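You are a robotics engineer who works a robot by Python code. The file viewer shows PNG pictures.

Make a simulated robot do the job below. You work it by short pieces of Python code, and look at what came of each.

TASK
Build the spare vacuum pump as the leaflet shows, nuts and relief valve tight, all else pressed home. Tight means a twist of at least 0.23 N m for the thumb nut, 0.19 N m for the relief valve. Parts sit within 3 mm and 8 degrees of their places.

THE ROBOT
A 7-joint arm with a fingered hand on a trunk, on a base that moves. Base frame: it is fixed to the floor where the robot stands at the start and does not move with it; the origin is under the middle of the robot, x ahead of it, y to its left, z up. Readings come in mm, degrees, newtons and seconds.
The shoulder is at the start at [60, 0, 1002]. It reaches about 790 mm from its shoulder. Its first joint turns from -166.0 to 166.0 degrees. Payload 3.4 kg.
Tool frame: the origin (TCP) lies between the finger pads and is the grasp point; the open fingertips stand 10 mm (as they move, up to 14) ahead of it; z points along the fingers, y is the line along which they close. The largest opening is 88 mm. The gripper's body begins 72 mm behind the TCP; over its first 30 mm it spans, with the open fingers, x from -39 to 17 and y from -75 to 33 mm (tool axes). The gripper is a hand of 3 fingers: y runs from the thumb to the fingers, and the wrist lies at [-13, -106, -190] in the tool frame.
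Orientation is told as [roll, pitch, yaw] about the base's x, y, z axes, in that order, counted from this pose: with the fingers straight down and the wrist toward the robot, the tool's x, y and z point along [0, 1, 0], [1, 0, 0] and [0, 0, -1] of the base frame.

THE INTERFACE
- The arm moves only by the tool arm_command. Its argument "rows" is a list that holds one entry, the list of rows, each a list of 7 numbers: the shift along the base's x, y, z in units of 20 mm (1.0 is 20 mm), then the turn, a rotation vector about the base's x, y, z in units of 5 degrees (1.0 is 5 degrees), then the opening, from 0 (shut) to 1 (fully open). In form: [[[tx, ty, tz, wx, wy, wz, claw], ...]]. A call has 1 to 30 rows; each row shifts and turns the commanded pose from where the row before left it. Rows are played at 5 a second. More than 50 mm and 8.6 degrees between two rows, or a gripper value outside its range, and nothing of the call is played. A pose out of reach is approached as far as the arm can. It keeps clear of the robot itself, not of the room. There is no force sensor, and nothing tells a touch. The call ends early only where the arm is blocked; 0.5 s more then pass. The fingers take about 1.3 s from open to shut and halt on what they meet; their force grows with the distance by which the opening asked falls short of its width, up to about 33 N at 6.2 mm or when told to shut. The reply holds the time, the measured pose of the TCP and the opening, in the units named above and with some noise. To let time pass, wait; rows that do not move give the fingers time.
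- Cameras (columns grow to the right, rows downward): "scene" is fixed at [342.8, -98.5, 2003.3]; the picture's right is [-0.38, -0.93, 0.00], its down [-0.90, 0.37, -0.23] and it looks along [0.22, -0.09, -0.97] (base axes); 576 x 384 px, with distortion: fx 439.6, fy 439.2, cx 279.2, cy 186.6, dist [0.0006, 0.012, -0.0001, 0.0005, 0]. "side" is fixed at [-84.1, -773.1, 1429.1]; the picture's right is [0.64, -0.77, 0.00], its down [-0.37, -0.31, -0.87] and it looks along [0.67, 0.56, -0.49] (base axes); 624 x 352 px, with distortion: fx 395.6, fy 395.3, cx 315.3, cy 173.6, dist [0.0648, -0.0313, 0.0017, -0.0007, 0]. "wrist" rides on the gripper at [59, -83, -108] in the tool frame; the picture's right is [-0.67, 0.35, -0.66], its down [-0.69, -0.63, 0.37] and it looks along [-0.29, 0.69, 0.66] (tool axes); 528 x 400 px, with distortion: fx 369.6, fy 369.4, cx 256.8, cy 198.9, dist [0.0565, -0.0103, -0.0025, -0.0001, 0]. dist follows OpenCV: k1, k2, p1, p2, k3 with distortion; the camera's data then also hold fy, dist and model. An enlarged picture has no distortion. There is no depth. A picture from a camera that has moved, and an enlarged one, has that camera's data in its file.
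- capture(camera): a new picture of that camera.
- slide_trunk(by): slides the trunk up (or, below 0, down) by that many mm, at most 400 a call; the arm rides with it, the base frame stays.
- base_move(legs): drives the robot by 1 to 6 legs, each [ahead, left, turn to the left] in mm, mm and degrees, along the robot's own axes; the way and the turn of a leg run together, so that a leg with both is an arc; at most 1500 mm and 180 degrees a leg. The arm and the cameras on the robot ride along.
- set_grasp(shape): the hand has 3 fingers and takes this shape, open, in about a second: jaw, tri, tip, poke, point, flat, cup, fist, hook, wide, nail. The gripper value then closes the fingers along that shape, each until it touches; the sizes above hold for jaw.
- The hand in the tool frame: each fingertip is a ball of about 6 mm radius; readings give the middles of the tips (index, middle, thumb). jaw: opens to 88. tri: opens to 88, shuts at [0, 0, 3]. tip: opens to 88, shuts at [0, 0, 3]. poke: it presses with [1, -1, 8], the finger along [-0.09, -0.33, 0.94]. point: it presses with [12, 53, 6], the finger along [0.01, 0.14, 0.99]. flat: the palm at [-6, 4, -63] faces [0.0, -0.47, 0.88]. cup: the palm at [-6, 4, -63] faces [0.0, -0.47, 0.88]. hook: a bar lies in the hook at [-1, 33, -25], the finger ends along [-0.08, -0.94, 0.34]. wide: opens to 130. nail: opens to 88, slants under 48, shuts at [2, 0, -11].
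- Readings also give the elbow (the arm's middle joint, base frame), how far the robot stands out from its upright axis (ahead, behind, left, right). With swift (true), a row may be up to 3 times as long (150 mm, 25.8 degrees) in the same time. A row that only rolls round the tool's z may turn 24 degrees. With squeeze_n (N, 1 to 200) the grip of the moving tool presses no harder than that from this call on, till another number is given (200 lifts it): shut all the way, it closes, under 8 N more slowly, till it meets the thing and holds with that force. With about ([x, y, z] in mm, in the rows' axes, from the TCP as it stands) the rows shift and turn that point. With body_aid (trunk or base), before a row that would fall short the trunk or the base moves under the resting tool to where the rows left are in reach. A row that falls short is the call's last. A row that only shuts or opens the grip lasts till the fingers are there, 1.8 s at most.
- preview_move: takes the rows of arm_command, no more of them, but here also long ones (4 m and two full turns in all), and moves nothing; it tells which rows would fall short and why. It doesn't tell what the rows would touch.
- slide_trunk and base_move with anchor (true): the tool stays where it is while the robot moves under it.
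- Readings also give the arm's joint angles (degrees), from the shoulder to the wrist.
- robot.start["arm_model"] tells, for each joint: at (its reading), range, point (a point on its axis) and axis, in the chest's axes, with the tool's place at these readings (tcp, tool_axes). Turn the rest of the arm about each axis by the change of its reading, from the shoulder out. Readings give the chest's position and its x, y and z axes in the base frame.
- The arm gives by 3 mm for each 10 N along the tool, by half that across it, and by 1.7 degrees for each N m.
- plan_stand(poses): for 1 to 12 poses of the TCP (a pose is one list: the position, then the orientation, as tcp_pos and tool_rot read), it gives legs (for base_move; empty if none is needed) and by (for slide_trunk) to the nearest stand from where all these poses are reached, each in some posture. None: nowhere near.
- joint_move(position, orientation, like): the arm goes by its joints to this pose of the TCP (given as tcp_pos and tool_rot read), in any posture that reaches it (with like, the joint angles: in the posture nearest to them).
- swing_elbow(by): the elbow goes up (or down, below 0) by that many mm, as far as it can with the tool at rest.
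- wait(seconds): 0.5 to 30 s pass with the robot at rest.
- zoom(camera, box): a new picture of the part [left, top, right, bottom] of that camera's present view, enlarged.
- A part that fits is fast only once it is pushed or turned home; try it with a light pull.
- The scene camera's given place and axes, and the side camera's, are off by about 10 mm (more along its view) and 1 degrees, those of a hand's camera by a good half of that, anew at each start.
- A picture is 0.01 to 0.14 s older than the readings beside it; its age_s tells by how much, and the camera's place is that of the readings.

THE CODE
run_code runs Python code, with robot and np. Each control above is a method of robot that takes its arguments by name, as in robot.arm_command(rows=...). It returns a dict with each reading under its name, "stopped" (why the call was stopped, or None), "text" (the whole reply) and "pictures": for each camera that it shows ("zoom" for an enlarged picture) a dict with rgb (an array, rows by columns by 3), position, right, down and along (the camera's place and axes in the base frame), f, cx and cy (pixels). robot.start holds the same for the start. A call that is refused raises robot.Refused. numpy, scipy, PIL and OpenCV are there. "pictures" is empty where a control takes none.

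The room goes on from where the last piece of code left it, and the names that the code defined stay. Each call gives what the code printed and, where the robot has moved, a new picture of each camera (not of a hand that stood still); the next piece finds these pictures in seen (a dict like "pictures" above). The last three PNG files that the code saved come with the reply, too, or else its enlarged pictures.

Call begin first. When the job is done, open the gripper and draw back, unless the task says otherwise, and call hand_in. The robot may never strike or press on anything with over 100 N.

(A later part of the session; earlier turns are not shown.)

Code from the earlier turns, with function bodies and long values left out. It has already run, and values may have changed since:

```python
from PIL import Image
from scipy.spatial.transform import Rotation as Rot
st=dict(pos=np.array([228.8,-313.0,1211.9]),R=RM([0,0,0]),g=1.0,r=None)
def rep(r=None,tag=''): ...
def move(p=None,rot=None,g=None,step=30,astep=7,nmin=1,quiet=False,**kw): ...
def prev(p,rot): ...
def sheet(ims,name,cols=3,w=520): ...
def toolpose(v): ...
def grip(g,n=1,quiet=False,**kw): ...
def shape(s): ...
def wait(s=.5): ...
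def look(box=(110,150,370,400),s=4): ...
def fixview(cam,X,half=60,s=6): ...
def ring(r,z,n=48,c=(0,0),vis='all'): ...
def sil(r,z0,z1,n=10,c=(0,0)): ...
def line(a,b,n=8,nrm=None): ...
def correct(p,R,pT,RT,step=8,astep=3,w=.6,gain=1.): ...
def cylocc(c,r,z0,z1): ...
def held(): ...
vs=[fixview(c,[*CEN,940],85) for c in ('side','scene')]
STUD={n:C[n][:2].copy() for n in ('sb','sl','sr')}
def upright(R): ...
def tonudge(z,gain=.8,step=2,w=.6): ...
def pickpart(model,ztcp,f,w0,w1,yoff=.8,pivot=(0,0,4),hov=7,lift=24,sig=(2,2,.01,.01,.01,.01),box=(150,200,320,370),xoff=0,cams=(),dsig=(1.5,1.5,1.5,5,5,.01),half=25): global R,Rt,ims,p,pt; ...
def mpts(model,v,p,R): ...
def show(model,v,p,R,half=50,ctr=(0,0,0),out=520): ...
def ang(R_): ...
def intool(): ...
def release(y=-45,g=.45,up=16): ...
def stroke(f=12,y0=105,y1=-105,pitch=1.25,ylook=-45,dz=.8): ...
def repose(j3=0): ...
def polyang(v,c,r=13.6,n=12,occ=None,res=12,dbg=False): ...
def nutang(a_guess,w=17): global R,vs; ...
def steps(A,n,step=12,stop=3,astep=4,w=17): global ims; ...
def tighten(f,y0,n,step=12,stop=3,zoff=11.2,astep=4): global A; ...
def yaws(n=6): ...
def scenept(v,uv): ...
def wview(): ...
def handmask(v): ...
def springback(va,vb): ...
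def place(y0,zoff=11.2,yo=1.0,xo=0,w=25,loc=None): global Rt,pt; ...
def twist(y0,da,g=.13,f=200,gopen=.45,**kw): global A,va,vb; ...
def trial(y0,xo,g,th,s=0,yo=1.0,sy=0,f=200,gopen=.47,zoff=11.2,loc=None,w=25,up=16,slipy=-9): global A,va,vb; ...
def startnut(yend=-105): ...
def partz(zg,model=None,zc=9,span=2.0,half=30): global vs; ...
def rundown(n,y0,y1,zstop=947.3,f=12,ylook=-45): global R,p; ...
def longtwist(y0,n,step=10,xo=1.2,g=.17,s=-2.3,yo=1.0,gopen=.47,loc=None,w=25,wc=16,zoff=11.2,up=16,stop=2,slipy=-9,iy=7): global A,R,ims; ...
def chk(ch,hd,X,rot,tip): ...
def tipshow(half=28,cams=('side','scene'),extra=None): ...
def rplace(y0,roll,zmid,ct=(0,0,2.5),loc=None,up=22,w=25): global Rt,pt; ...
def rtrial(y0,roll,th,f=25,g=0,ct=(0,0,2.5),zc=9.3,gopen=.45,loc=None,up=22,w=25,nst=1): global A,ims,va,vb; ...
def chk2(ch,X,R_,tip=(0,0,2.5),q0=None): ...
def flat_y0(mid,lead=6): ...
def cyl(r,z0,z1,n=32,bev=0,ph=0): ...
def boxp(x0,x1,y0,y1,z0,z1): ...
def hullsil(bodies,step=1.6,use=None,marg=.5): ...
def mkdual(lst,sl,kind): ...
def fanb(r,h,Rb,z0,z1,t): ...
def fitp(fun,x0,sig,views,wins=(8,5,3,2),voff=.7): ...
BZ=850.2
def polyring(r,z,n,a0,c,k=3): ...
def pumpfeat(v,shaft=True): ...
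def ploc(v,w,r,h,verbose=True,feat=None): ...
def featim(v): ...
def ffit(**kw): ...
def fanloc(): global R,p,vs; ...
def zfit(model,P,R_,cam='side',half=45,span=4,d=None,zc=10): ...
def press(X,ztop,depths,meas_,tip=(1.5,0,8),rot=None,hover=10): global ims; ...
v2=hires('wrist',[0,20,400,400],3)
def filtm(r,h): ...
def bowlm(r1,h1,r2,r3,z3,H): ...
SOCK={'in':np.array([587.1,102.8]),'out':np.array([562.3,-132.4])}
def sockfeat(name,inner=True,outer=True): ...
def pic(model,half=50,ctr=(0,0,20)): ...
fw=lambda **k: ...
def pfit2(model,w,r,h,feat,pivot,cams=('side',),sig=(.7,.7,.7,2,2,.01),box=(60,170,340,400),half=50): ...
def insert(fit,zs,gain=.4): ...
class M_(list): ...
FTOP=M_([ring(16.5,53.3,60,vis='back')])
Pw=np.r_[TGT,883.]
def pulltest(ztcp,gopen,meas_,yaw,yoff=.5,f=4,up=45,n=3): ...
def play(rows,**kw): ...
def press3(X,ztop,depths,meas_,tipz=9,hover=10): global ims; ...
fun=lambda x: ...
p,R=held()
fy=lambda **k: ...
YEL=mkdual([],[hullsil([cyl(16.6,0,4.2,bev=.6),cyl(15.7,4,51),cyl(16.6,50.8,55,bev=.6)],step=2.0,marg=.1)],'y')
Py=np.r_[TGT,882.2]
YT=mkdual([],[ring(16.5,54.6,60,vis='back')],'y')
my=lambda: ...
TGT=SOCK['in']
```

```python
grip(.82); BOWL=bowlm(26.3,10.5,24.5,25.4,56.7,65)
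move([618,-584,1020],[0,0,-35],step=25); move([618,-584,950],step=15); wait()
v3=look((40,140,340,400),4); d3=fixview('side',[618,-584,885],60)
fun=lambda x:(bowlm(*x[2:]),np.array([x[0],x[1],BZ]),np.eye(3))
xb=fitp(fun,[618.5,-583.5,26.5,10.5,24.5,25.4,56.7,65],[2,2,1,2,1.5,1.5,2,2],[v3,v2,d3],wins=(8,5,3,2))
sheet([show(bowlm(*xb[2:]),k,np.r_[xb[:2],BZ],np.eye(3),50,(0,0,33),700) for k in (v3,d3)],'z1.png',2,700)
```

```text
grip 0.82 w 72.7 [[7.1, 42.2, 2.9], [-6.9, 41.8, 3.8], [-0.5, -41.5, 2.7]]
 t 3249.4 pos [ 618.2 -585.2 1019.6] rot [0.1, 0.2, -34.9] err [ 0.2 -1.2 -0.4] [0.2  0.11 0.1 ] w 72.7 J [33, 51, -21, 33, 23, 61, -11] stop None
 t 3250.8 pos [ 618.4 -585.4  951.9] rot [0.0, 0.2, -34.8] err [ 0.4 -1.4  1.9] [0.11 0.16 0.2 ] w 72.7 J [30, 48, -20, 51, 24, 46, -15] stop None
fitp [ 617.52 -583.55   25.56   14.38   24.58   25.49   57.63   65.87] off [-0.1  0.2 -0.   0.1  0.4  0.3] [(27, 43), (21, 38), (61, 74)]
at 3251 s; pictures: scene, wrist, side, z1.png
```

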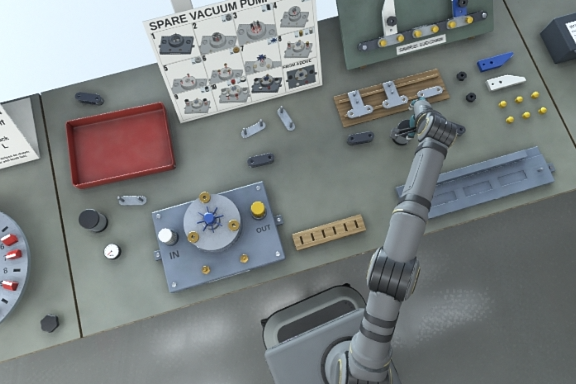

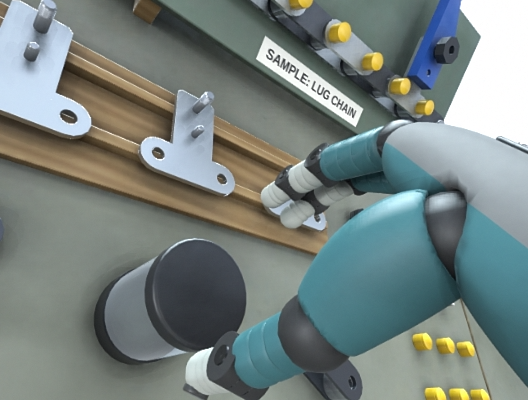

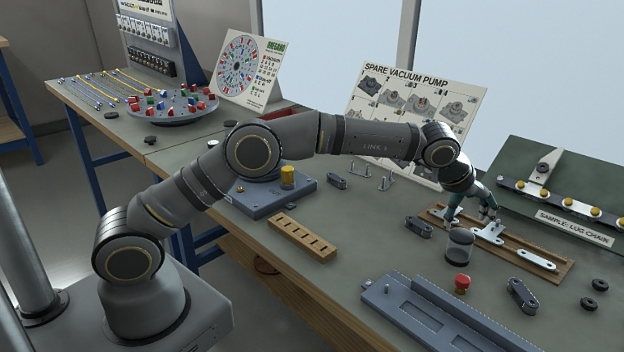

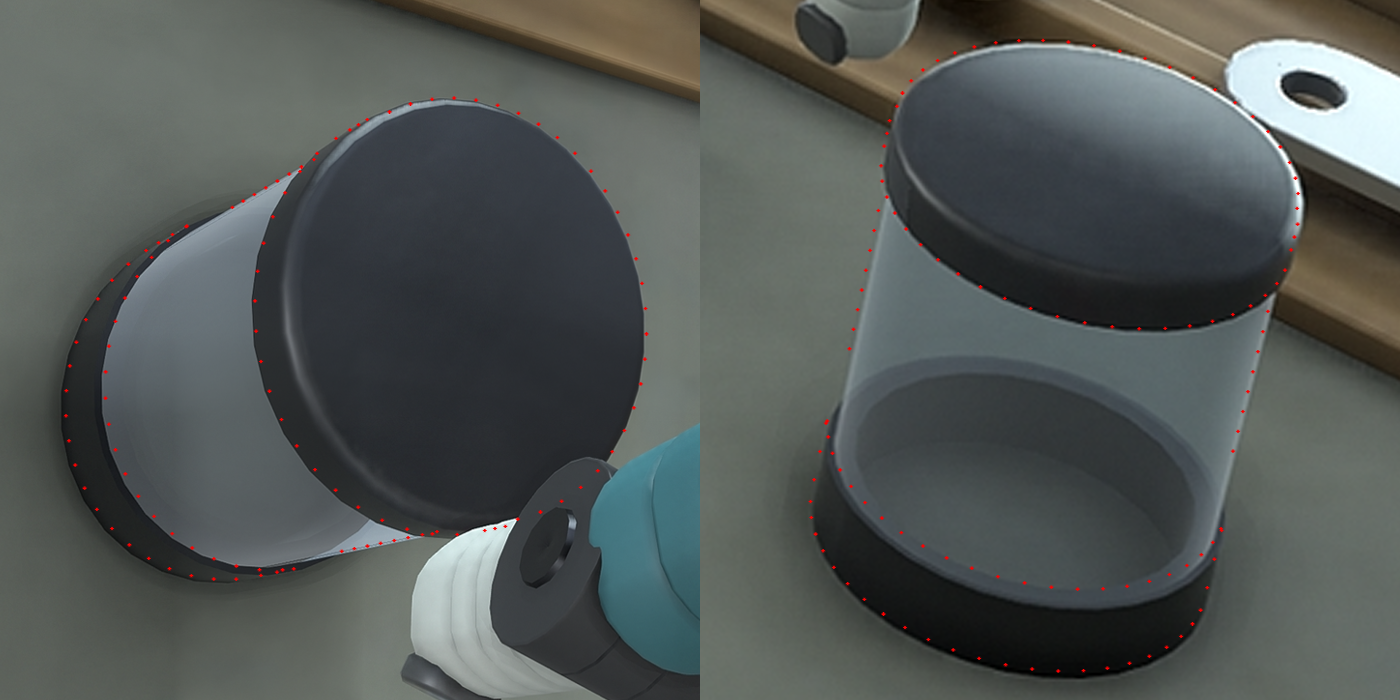

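```python
def bowlm(r1,h1,r2,r3,z3,H): return [ring(r1,.3,56,vis='front'),ring(r2,h1,56,vis='front'),sil(r1,1,h1-1,3),sil(r2,h1+8,z3-6,10),ring(r3,z3,56,vis='front'),sil(r3,z3+1,H-2,3),ring(r3-.5,H-.7,56,vis='back')]
xb=fitp(fun,[617.7,-583.7,26.5,10.5,24.5,25.4,57,65.3],[1,1,.5,1,.5,.5,1,1],[v3,v2,d3],wins=(5,3,2))
BOWL=bowlm(*xb[2:])
sheet([show(BOWL,k,np.r_[xb[:2],BZ],np.eye(3),50,(0,0,33),600) for k in (v3,v2,d3)],'z2.png',3,600)
p=np.r_[xb[:2],BZ]; R=np.eye(3)
pickpart(BOWL,BZ+57,10,42,30,yoff=.5,pivot=(0,0,54),hov=22,lift=30,box=(70,150,340,400),cams=('side',),dsig=(1.5,1.5,1.5,4,4,.01),half=60)
```

```text
fitp [ 617.42 -583.69   25.87   10.59   24.51   25.53   57.55   65.71] off [-0.3 -0.  -0.1 -0.1  0.3  0.2] [(41, 50), (19, 33), (101, 115)]
goto [ 617.01 -583.41  929.2 ] at [ 617.37 -583.61  929.13] [  0.03   0.23 -34.87] cmd [ 617.24 -583.92  927.97] w 72.7 J [30, 48, -19, 55, 24, 42, -16]
  centre [-0.27  1.3 ] z 850.2
  centre [-0.26  1.31] z 850.2
  centre [ 0.51 -0.33] z 850.2
 t 3259.4 pos [ 616.6 -581.3  908.6] rot [0.0, 0.2, -34.7] err [-0.22  0.54  2.82] [0.11 0.16 0.3 ] w 72.7 J [30, 49, -18, 58, 24, 39, -17] stop None
grip 0 w 42.6 [[7.1, 25.9, 3.0], [-7.4, 26.1, 2.9], [1.0, -28.8, 2.4]]
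fit [ 615.55 -584.11  881.67] rpy [-0.41  0.98 -0.01] inl [(50, 71), (47, 107)]
   in tool [-2.02 -0.48 56.61] axis [ 0.02  0.01 -1.  ] tool [ 617.24 -582.84  938.27] w 42.2 [[7.1, 25.9, 3.0], [-7.4, 26.1, 2.9], [1.0, -28.8, 2.4]] dz 2.5
at 3265 s; pictures: scene, wrist, side, z2.png, z1.png
```

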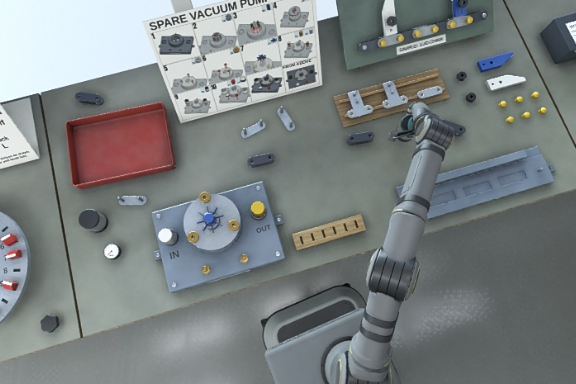

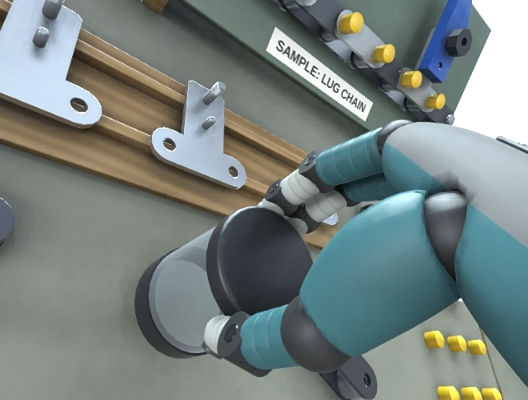

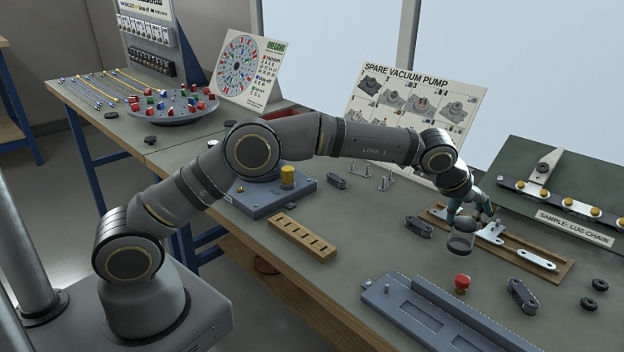

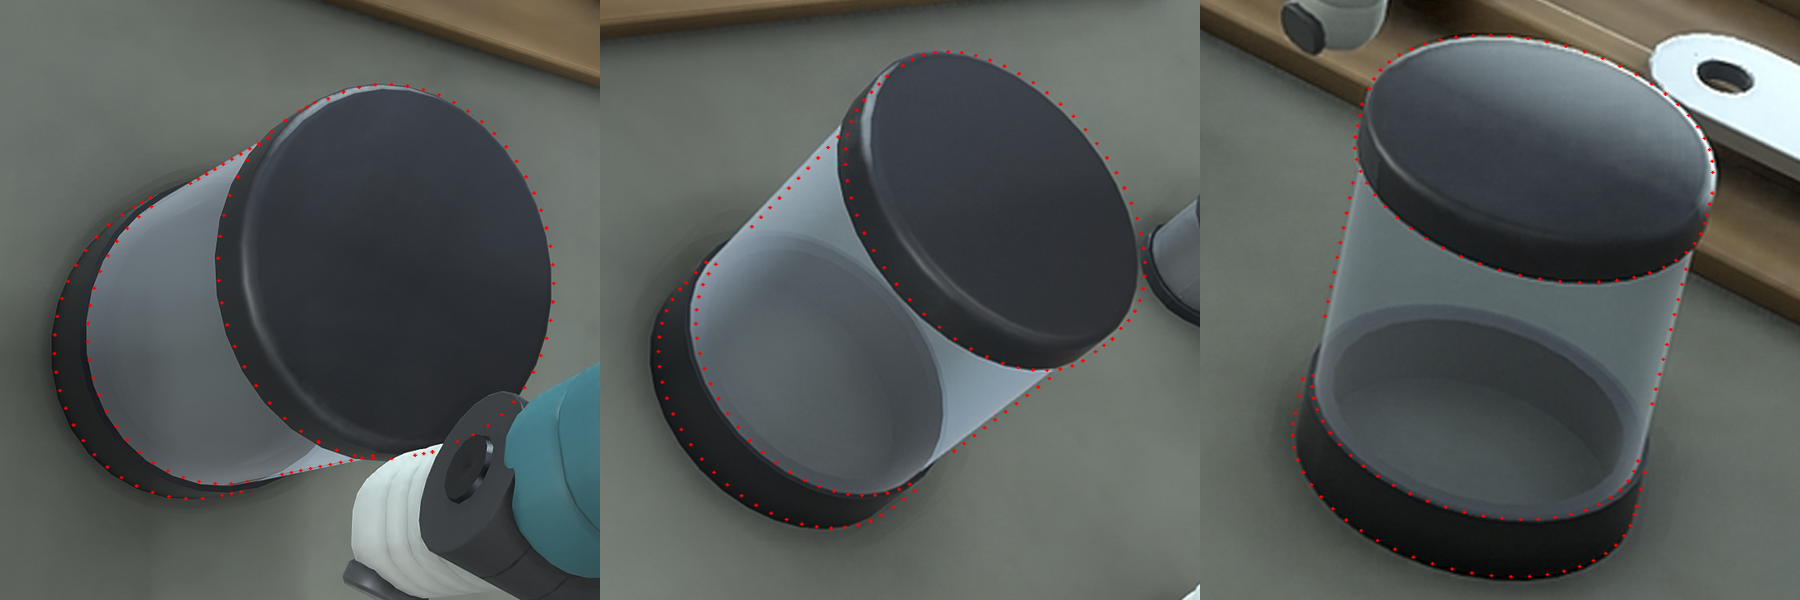

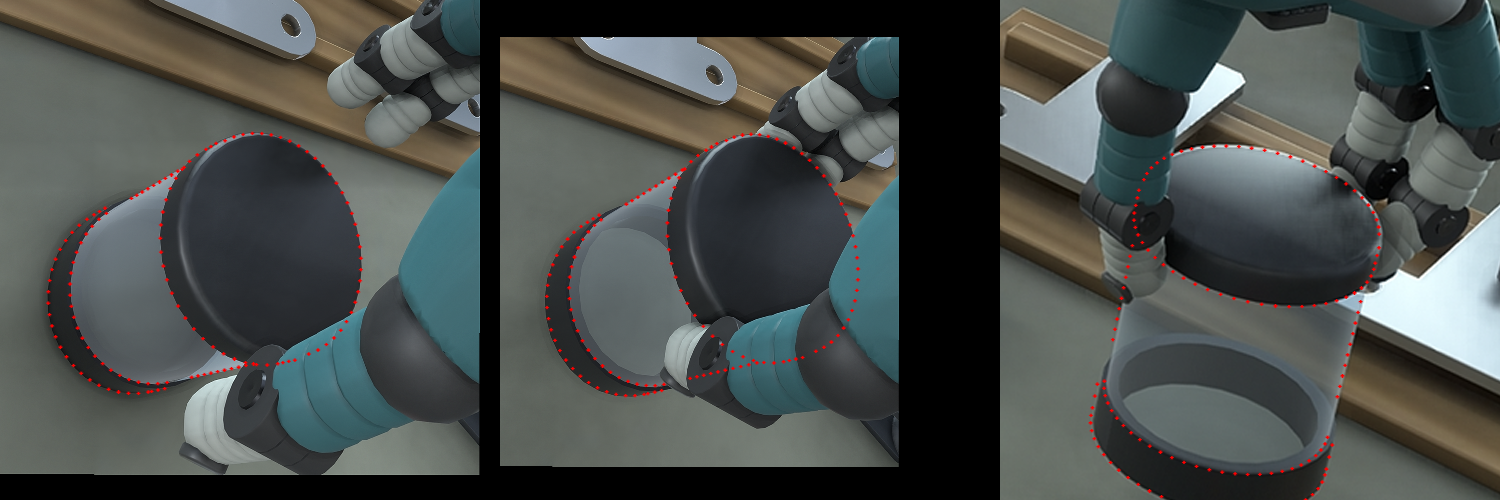

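```python
move(st['pos']+[-10,10,70],step=10,quiet=True); TGT=SOCK['out']; move([*TGT,1050],[0,0,-25],step=18); wait(.5)
p,R=held(); correct(p,R,[*TGT,955],upright(R),step=10); rep()
def sockfeat2(name):
    c=SOCK[name]
    def feat(v):
        M=[ring(17.4,897.3,60,vis='front'),ring(20.0,897.3,60,vis='front'),ring(21.5,882.2,60,vis='front')]
        X,Tn=mpts(M,v,np.r_[c,0],np.eye(3)); X2,T2=pumpfeat(v,False); X3,T3=mpts(PLATE,v,np.zeros(3),np.eye(3)); return np.r_[X+np.r_[c,0],X2,X3],np.r_[Tn,T2,T3]
    return feat
PLATE=[line([0,0,0],[1,1,0],2)]; EXO=[cylocc(STUD['sl'],14.5,947,961),cylocc(STUD['sr'],14.5,947,961)]
fb=lambda **k:pfit2(BOWL,30,[26.5],[(0,66)],sockfeat2('out'),(0,0,50),box=(20,150,340,400),half=62,**k)
fb(sig=(1.5,1.5,1.5,3,3,.01)); fb(); pic(BOWL,65,(0,0,20)); Image.fromarray(featim(vs[0])).save('z2.png')
```

```text
t 3272.9 pos [ 563.5 -131.9 1054.6] rot [0.0, 0.0, -25.0] err [1.2 0.5 4.6] [-0.  0.  0.] w 41.3 J [-29, 3, -14, 97, -28, 55, 52] stop None
 t 3275.7 pos [ 562.1 -132.4 1009.8] rot [0.9, -0.5, -24.9] err [ 0.57 -0.66  3.16] [-0.   -0.03  0.1 ] w 40.9 J [-29, 3, -14, 105, -31, 46, 58] stop None
fit [ 561.44 -129.4   954.95] rpy [ 2.91 -1.69  9.87] inl [(44, 62), (91, 123)]
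   in tool [ 1.42 -1.68 56.  ] axis [-0.04  0.01 -1.  ] tool [ 561.49 -132.16 1010.92] w 40.9 [[7.7, 26.4, 3.4], [-7.2, 25.6, 3.9], [1.3, -28.6, 3.9]] dz 4.3
   off [-0.86  3.  ] z 954.9 axis [-0.02 -0.06]
fit [ 561.44 -129.4   954.92] rpy [ 2.91 -1.66  9.87] inl [(43, 63), (92, 123)]
   in tool [ 1.41 -1.68 56.02] axis [-0.04  0.01 -1.  ] tool [ 561.49 -132.16 1010.91] w 40.9 [[7.7, 26.4, 3.4], [-7.2, 25.6, 3.9], [1.3, -28.6, 3.9]] dz 4.3
   off [-0.86  3.  ] z 954.9 axis [-0.02 -0.06]
at 3276 s; pictures: scene, wrist, side, z1.png, z2.png
```

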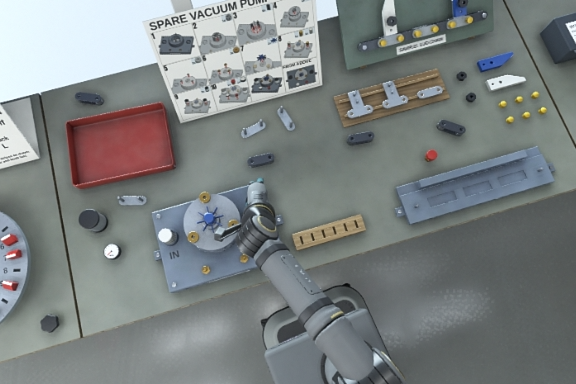

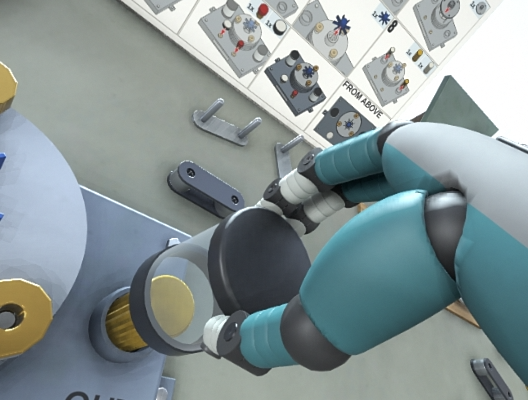

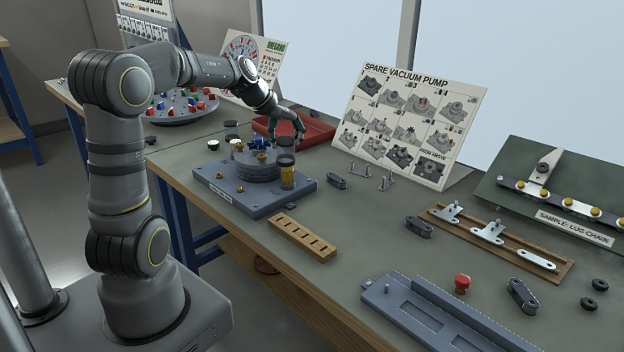

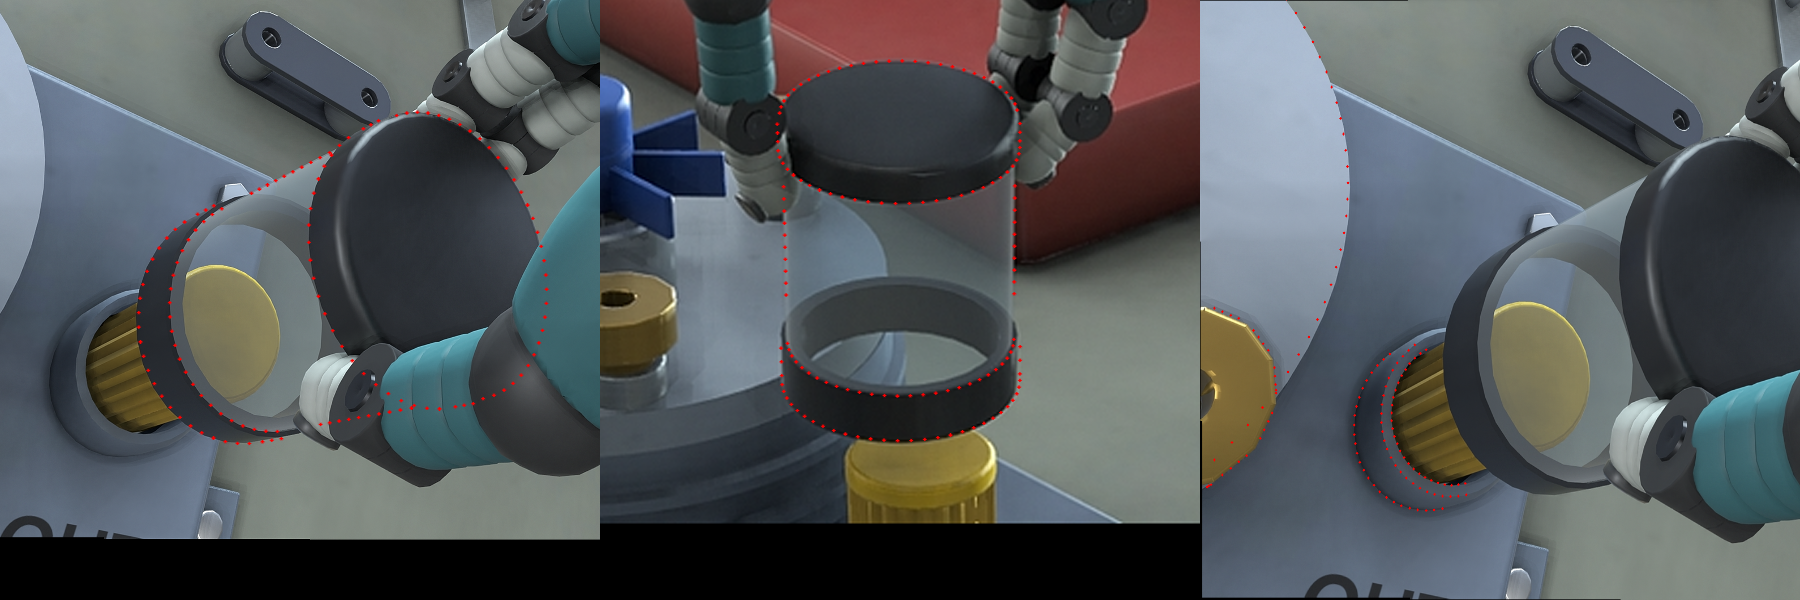

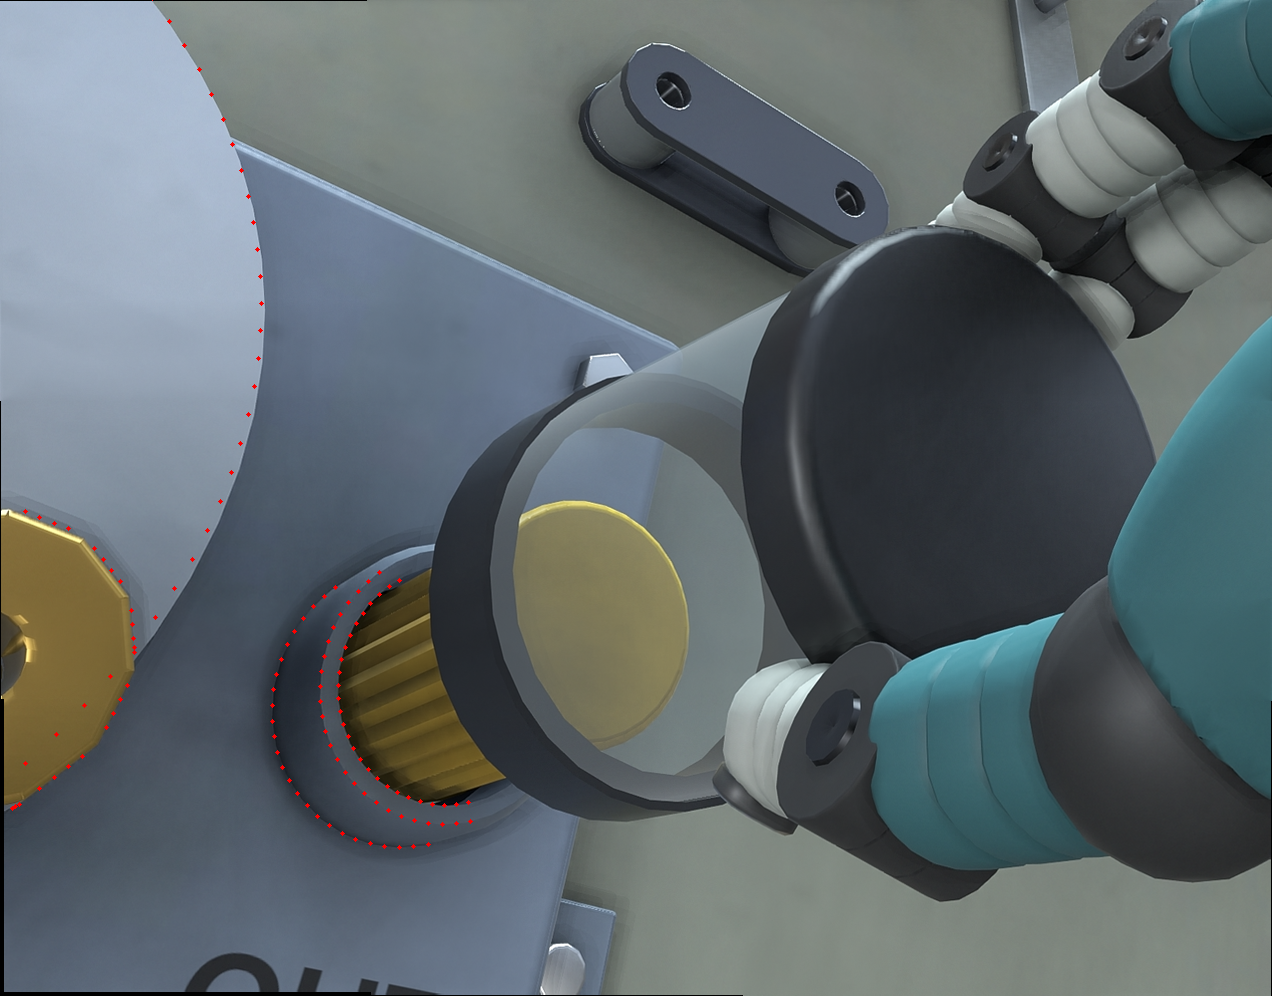

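```python
def bowlm2(r1,h1,r2,r3,z3,H,ri): return bowlm(r1,h1,r2,r3,z3,H)+[ring(ri,h1,56,vis='front'),ring(ri,.2,56,vis='back')]
p0_,R0b=p.copy(),R.copy()
def fun(x):
    Rn=Rot.from_rotvec([x[3],x[4],0],degrees=True).as_matrix()@R0b; return bowlm2(*x[5:]),p0_+x[:3],Rn
xx=fitp(fun,[0,0,0,0,0,25.9,10.6,24.5,25.5,57.5,65.7,22],[1,1,1,2,2,.4,.7,.4,.4,.7,.7,1],vs,wins=(6,4,3,2),voff=.1)
BOWL=bowlm2(*xx[5:]); _,p,R=fun(xx); tp,tR=toolpose(vs[0]); pt,Rt=tR.T@(p-tp),tR.T@R; print(p,R[:,2])
correct(p,R,[*TGT,945],upright(R),step=4); fb(); pic(BOWL,65,(0,0,20))
```

```text
fitp [-0.15  0.52 -0.65  0.37  0.09 25.56 12.01 24.52 25.47 58.2  66.24 21.72] off [-0.  0.  0.  0.] [(128, 149), (152, 182)]
[ 561.29 -128.88  954.27] [-0.02 -0.06  1.  ]
fit [ 562.07 -131.86  944.55] rpy [0.32 0.2  9.91] inl [(134, 145), (149, 177)]
   in tool [ 1.89 -2.04 56.72] axis [-0.05  0.02 -1.  ] tool [ 563.55 -131.92 1001.32] w 40.9 [[7.7, 26.4, 3.4], [-7.2, 25.6, 3.9], [1.3, -28.6, 3.9]] dz 3.9
   off [-0.23  0.54] z 944.6 axis [ 0.   -0.01]
at 3277 s; pictures: scene, wrist, side, z1.png
```

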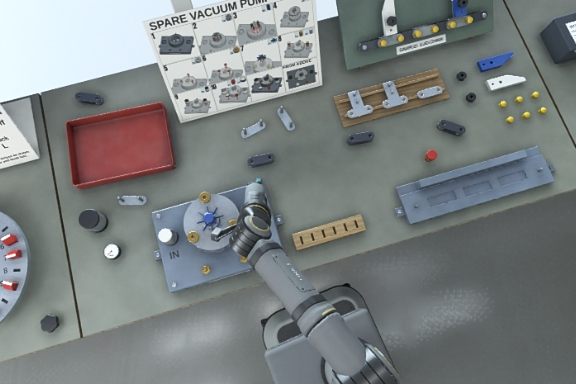

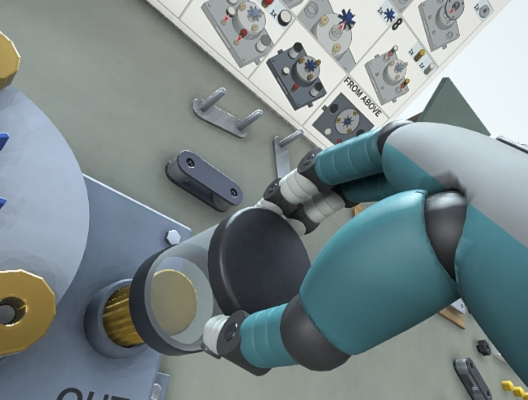

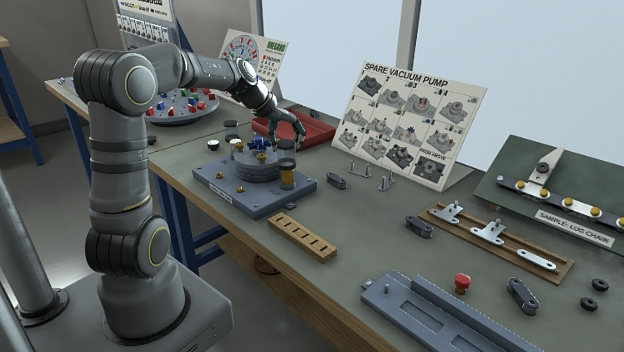

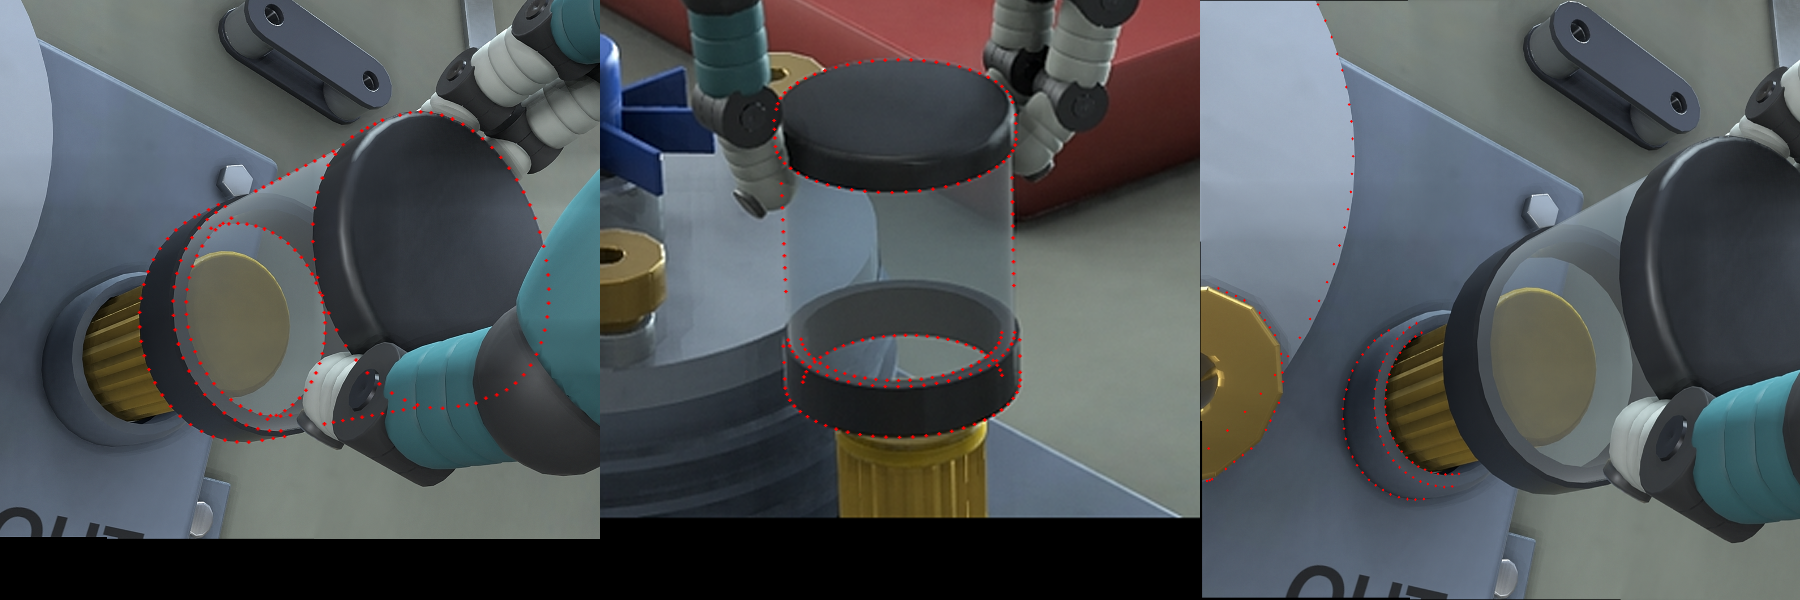

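```python
tonudge(930,.7,step=4); fb(); tonudge(912,.7,step=4); fb(); tonudge(901,.7,step=3); fb()
for i in range(2):
    if np.linalg.norm(p[:2]-TGT)>.45: tonudge(900.5,.7); fb()
pic(BOWL,55,(0,0,20))
```

```text
fit [ 562.2  -132.69  929.58] rpy [0.35 0.14 9.91] inl [(124, 139), (116, 162)]
   in tool [ 1.95 -2.07 56.65] axis [-0.05  0.02 -1.  ] tool [ 563.67 -132.83  986.28] w 40.9 [[7.7, 26.4, 3.4], [-7.2, 25.6, 3.9], [1.3, -28.6, 3.9]] dz 3.4
   off [-0.1  -0.29] z 929.6 axis [ 0.   -0.01]
fit [ 562.51 -132.64  912.21] rpy [0.53 0.21 9.74] inl [(92, 114), (135, 161)]
   in tool [ 1.92 -1.97 56.99] axis [-0.05  0.02 -1.  ] tool [ 563.96 -132.75  969.25] w 40.9 [[7.7, 26.4, 3.4], [-7.2, 25.6, 3.9], [1.3, -28.6, 3.9]] dz 3.9
   off [ 0.21 -0.24] z 912.2 axis [ 0.01 -0.01]
fit [ 563.01 -132.54  901.01] rpy [0.24 0.05 9.79] inl [(85, 106), (97, 142)]
   in tool [ 2.16 -2.37 55.9 ] axis [-0.05  0.01 -1.  ] tool [ 564.71 -133.02  956.97] w 40.9 [[7.7, 26.4, 3.4], [-7.2, 25.6, 3.9], [1.3, -28.6, 3.9]] dz 2.9
   off [ 0.71 -0.14] z 901.0 axis [ 0. -0.]
fit [ 563.28 -132.44  900.19] rpy [ 0.13 -0.03  9.93] inl [(86, 104), (78, 132)]
   in tool [ 2.17 -2.34 55.87] axis [-0.05  0.01 -1.  ] tool [ 564.91 -132.83  956.12] w 40.9 [[7.7, 26.4, 3.4], [-7.2, 25.6, 3.9], [1.3, -28.6, 3.9]] dz 2.5
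   off [ 0.98 -0.04] z 900.2 axis [-0. -0.]
fit [ 560.99 -132.25  900.85] rpy [0.41 0.34 9.8 ] inl [(76, 102), (120, 145)]
   in tool [ 1.86 -1.87 57.39] axis [-0.05  0.02 -1.  ] tool [ 562.45 -131.98  958.28] w 40.9 [[7.7, 26.4, 3.4], [-7.2, 25.6, 3.9], [1.3, -28.6, 3.9]] dz 4.4
   off [-1.31  0.15] z 900.9 axis [ 0.01 -0.01]
at 3286 s; pictures: scene, wrist, side, z1.png
```

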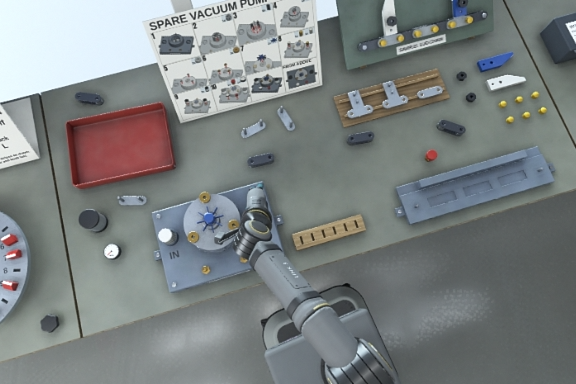

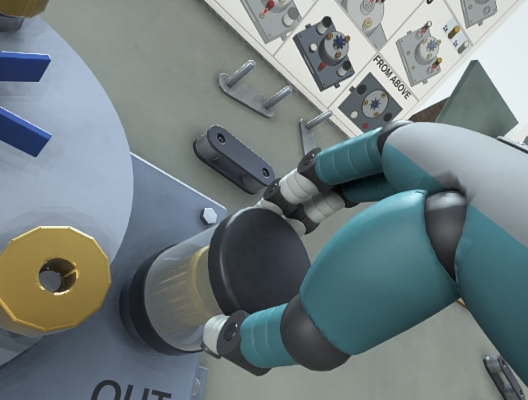

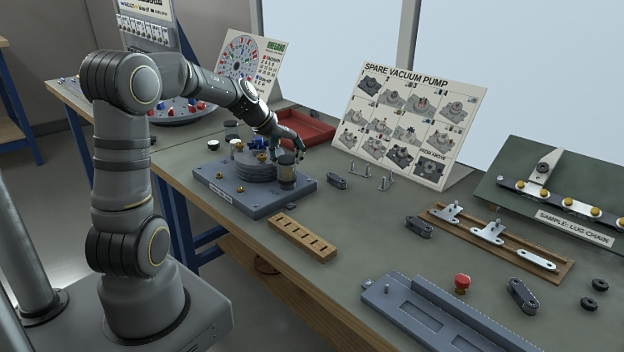

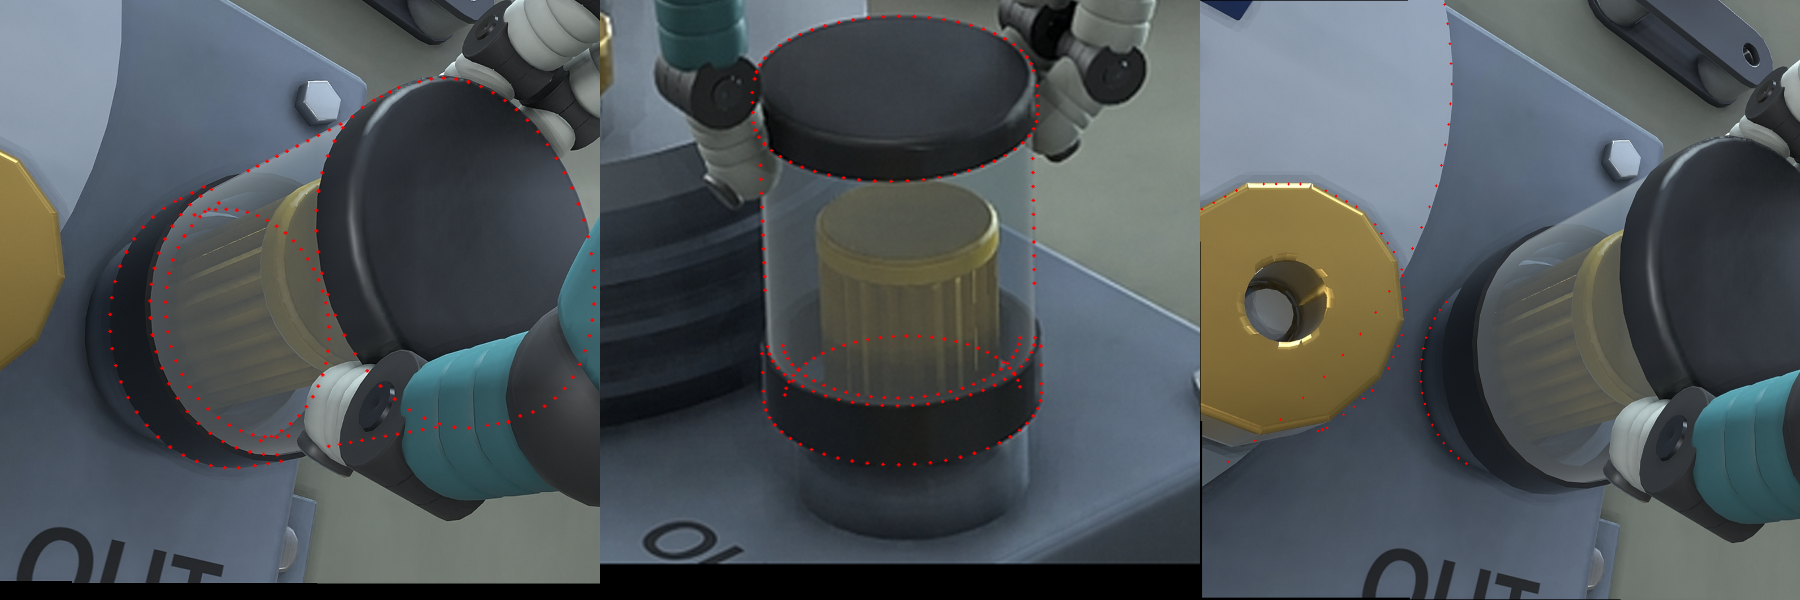

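```python
BOWL=bowlm(*xx[5:11])+[ring(xx[11],xx[6],56,vis='front')]
fb=lambda sig=(.4,.4,.4,1,1,.01):pfit2(BOWL,30,[26.5],[(0,66)],sockfeat2('out'),(0,0,50),box=(20,150,340,400),half=62,sig=sig)
pt=np.array([1.9,-2.0,56.8]); tonudge(899.5,.85); fb()
if np.linalg.norm(p[:2]-TGT)<.8: insert(fb,(897,894.5,892),.4)
pic(BOWL,55,(0,0,20))
```

```text
fit [ 560.39 -134.14  900.2 ] rpy [-1.39  1.36  9.8 ] inl [(71, 100), (120, 136)]
   in tool [-0.69 -1.75 57.5 ] axis [-0.01  0.02 -1.  ] tool [ 562.66 -131.78  957.64] w 41.7 [[6.9, 24.3, 3.1], [-7.6, 25.6, 3.1], [1.4, -30.1, 3.0]] dz 5.1
   off [-1.91 -1.74] z 900.2 axis [0.02 0.03]
at 3287 s; pictures: scene, wrist, side, z1.png
```

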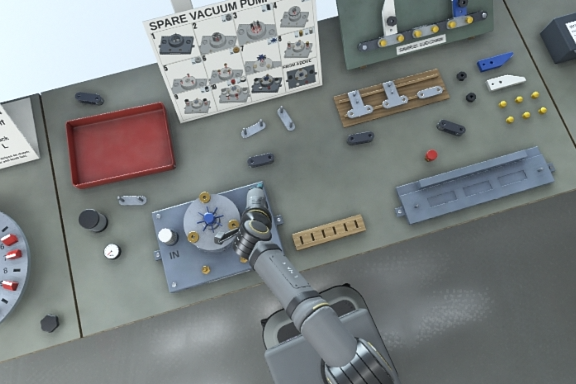

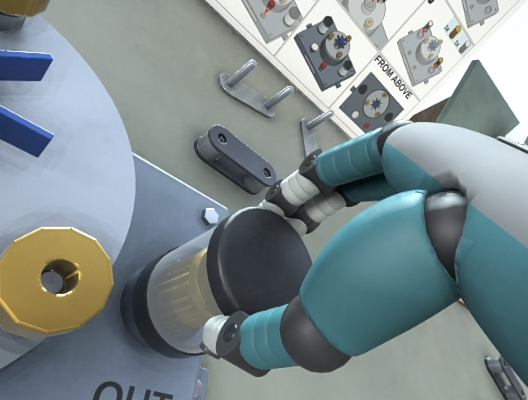

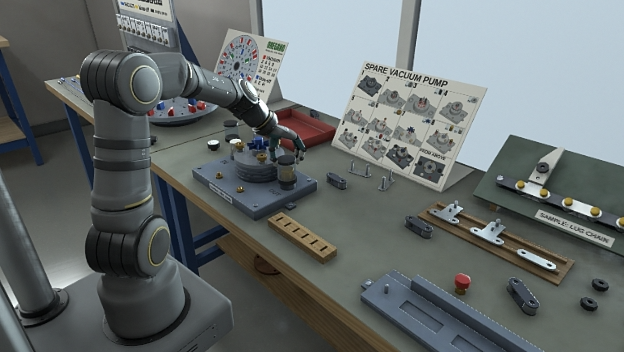

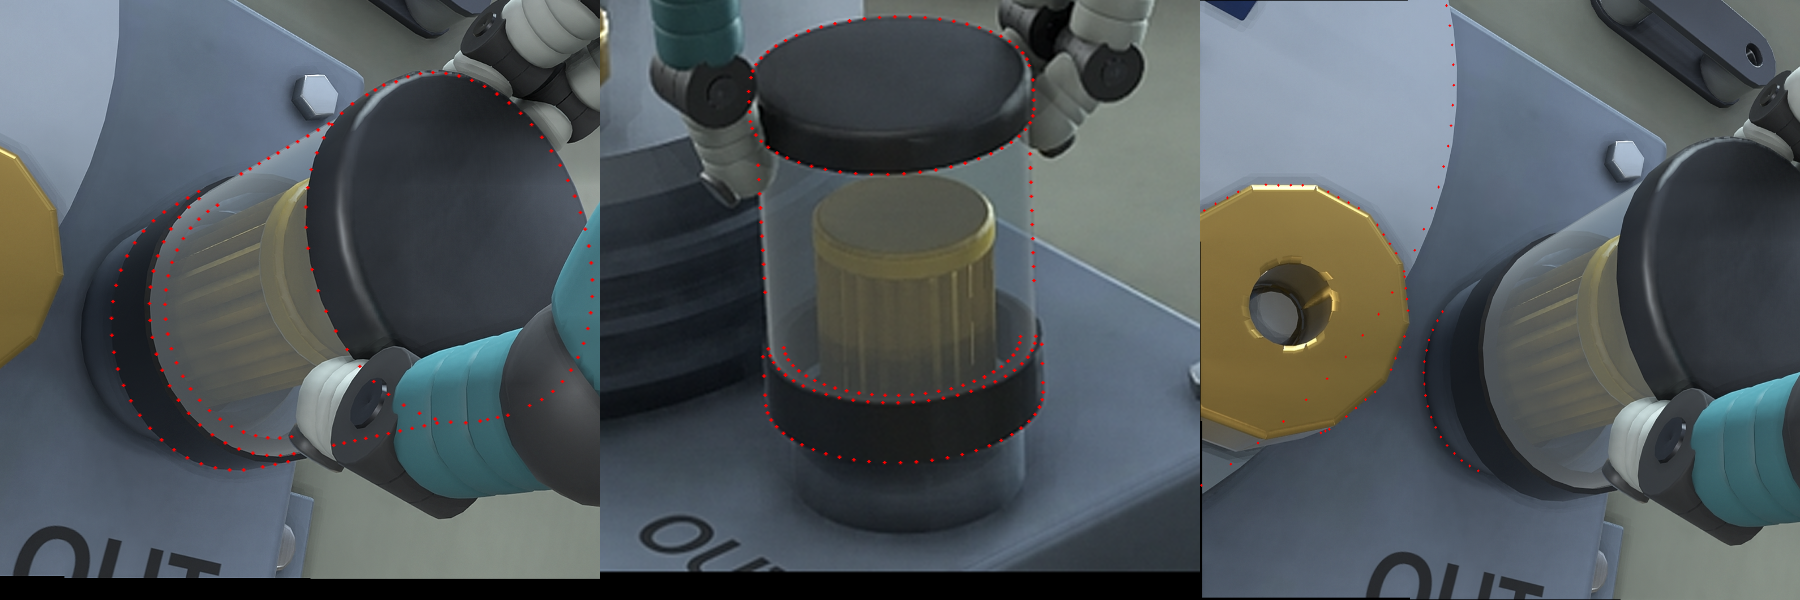

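```python
fb((1,1,1,2,2,.01)); correct(p,R,[*TGT,900.5],upright(R),step=2); fb((1,1,1,2,2,.01))
for i in range(2):
    if np.linalg.norm(p[:2]-TGT)>.55: tonudge(900,.6); fb((.7,.7,.7,2,2,.01))
pic(BOWL,55,(0,0,20))
```

```text
fit [ 560.34 -134.13  900.28] rpy [-1.44  1.39  9.77] inl [(72, 97), (118, 132)]
   in tool [-0.65 -1.8  57.35] axis [-0.01  0.02 -1.  ] tool [ 562.67 -131.82  957.56] w 41.7 [[6.9, 24.3, 3.1], [-7.6, 25.6, 3.1], [1.4, -30.1, 3.0]] dz 5.0
   off [-1.96 -1.73] z 900.3 axis [0.02 0.03]
fit [ 562.76 -134.01  900.84] rpy [-0.56  0.17  9.8 ] inl [(79, 97), (121, 139)]
   in tool [-1.01 -1.97 57.01] axis [-0.01  0.02 -1.  ] tool [ 564.35 -132.63  957.85] w 41.7 [[6.9, 24.3, 3.1], [-7.6, 25.6, 3.1], [-0.2, -29.4, 2.4]] dz 5.0
   off [ 0.46 -1.61] z 900.8 axis [0.   0.01]
fit [ 562.33 -132.87  898.93] rpy [-0.79  0.34  9.81] inl [(81, 102), (124, 141)]
   in tool [-1.25 -2.17 56.63] axis [-0.    0.02 -1.  ] tool [ 564.14 -131.19  955.57] w 41.7 [[6.9, 24.3, 3.1], [-7.6, 25.6, 3.1], [-0.2, -29.4, 2.4]] dz 3.5
   off [ 0.03 -0.47] z 898.9 axis [0.   0.01]
at 3289 s; pictures: scene, wrist, side, z1.png
```

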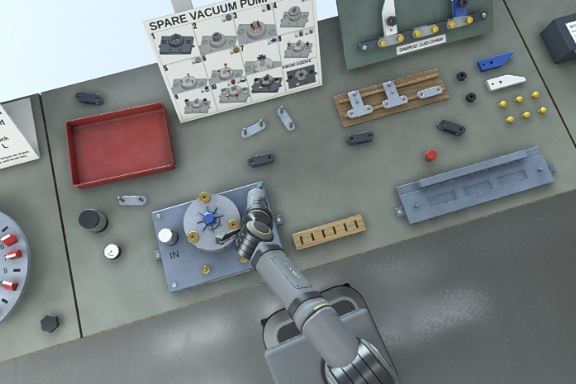

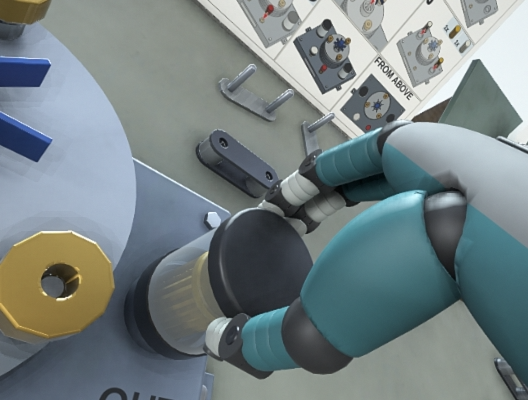

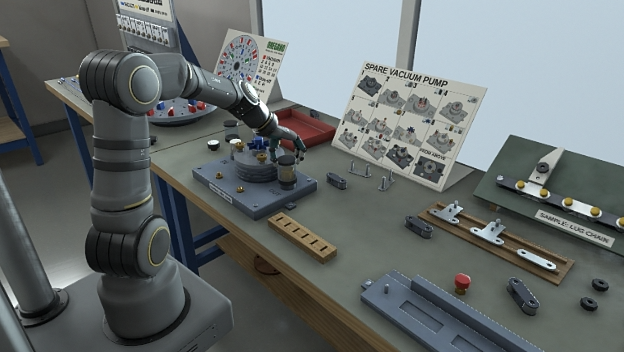

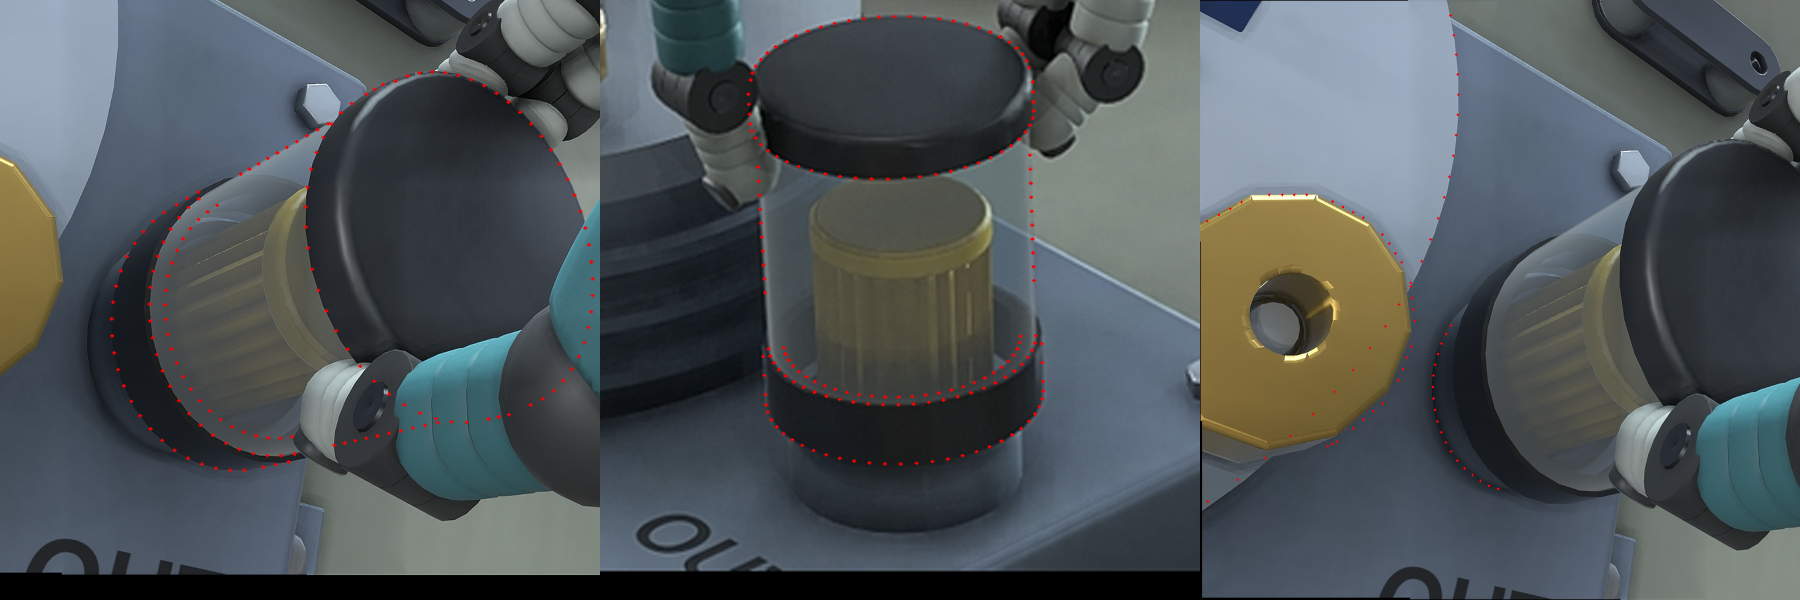

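```python
f_=lambda:fb((.7,.7,.7,2,2,.01))
insert(f_,(896.5,894,891,888),.4); pic(BOWL,55,(0,0,20))
```

```text
fit [ 563.28 -132.33  896.09] rpy [-0.99  0.11  9.95] inl [(81, 99), (71, 118)]
   in tool [-0.99 -2.36 55.73] axis [-0.    0.01 -1.  ] tool [ 565.24 -131.01  951.82] w 41.6 [[6.9, 24.3, 3.1], [-7.6, 25.6, 3.1], [0.2, -29.3, 1.6]] dz 2.2
   off [0.98 0.07] z 896.1 axis [-0.    0.02]
fit [ 562.8  -132.08  893.99] rpy [-0.59  0.03  9.8 ] inl [(88, 101), (104, 143)]
   in tool [-0.3  -2.28 56.35] axis [-0.01  0.02 -1.  ] tool [ 564.33 -131.41  950.36] w 40.8 [[8.1, 25.8, 2.8], [-8.1, 25.9, 3.4], [0.4, -28.9, 2.8]] dz 2.9
   off [0.5  0.32] z 894.0 axis [-0.    0.01]
fit [ 562.38 -132.49  891.39] rpy [-0.57 -0.11  9.71] inl [(59, 84), (116, 138)]
   in tool [-0.55 -1.71 57.14] axis [-0.01  0.02 -1.  ] tool [ 563.34 -131.35  948.54] w 40.5 [[7.1, 26.4, 3.7], [-6.9, 26.2, 2.9], [0.4, -28.9, 2.8]] dz 4.0
   off [ 0.08 -0.09] z 891.4 axis [-0.    0.01]
fit [ 563.18 -132.25  887.34] rpy [-0.36  0.07  9.87] inl [(89, 104), (92, 137)]
   in tool [-0.16 -2.32 56.4 ] axis [-0.01  0.02 -1.  ] tool [ 564.67 -131.72  943.77] w 40.6 [[7.1, 26.4, 3.7], [-6.9, 26.2, 2.9], [0.4, -28.9, 2.8]] dz 2.7
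   off [0.88 0.15] z 887.3 axis [-0.    0.01]
at 3295 s; pictures: scene, wrist, side, z1.png
```

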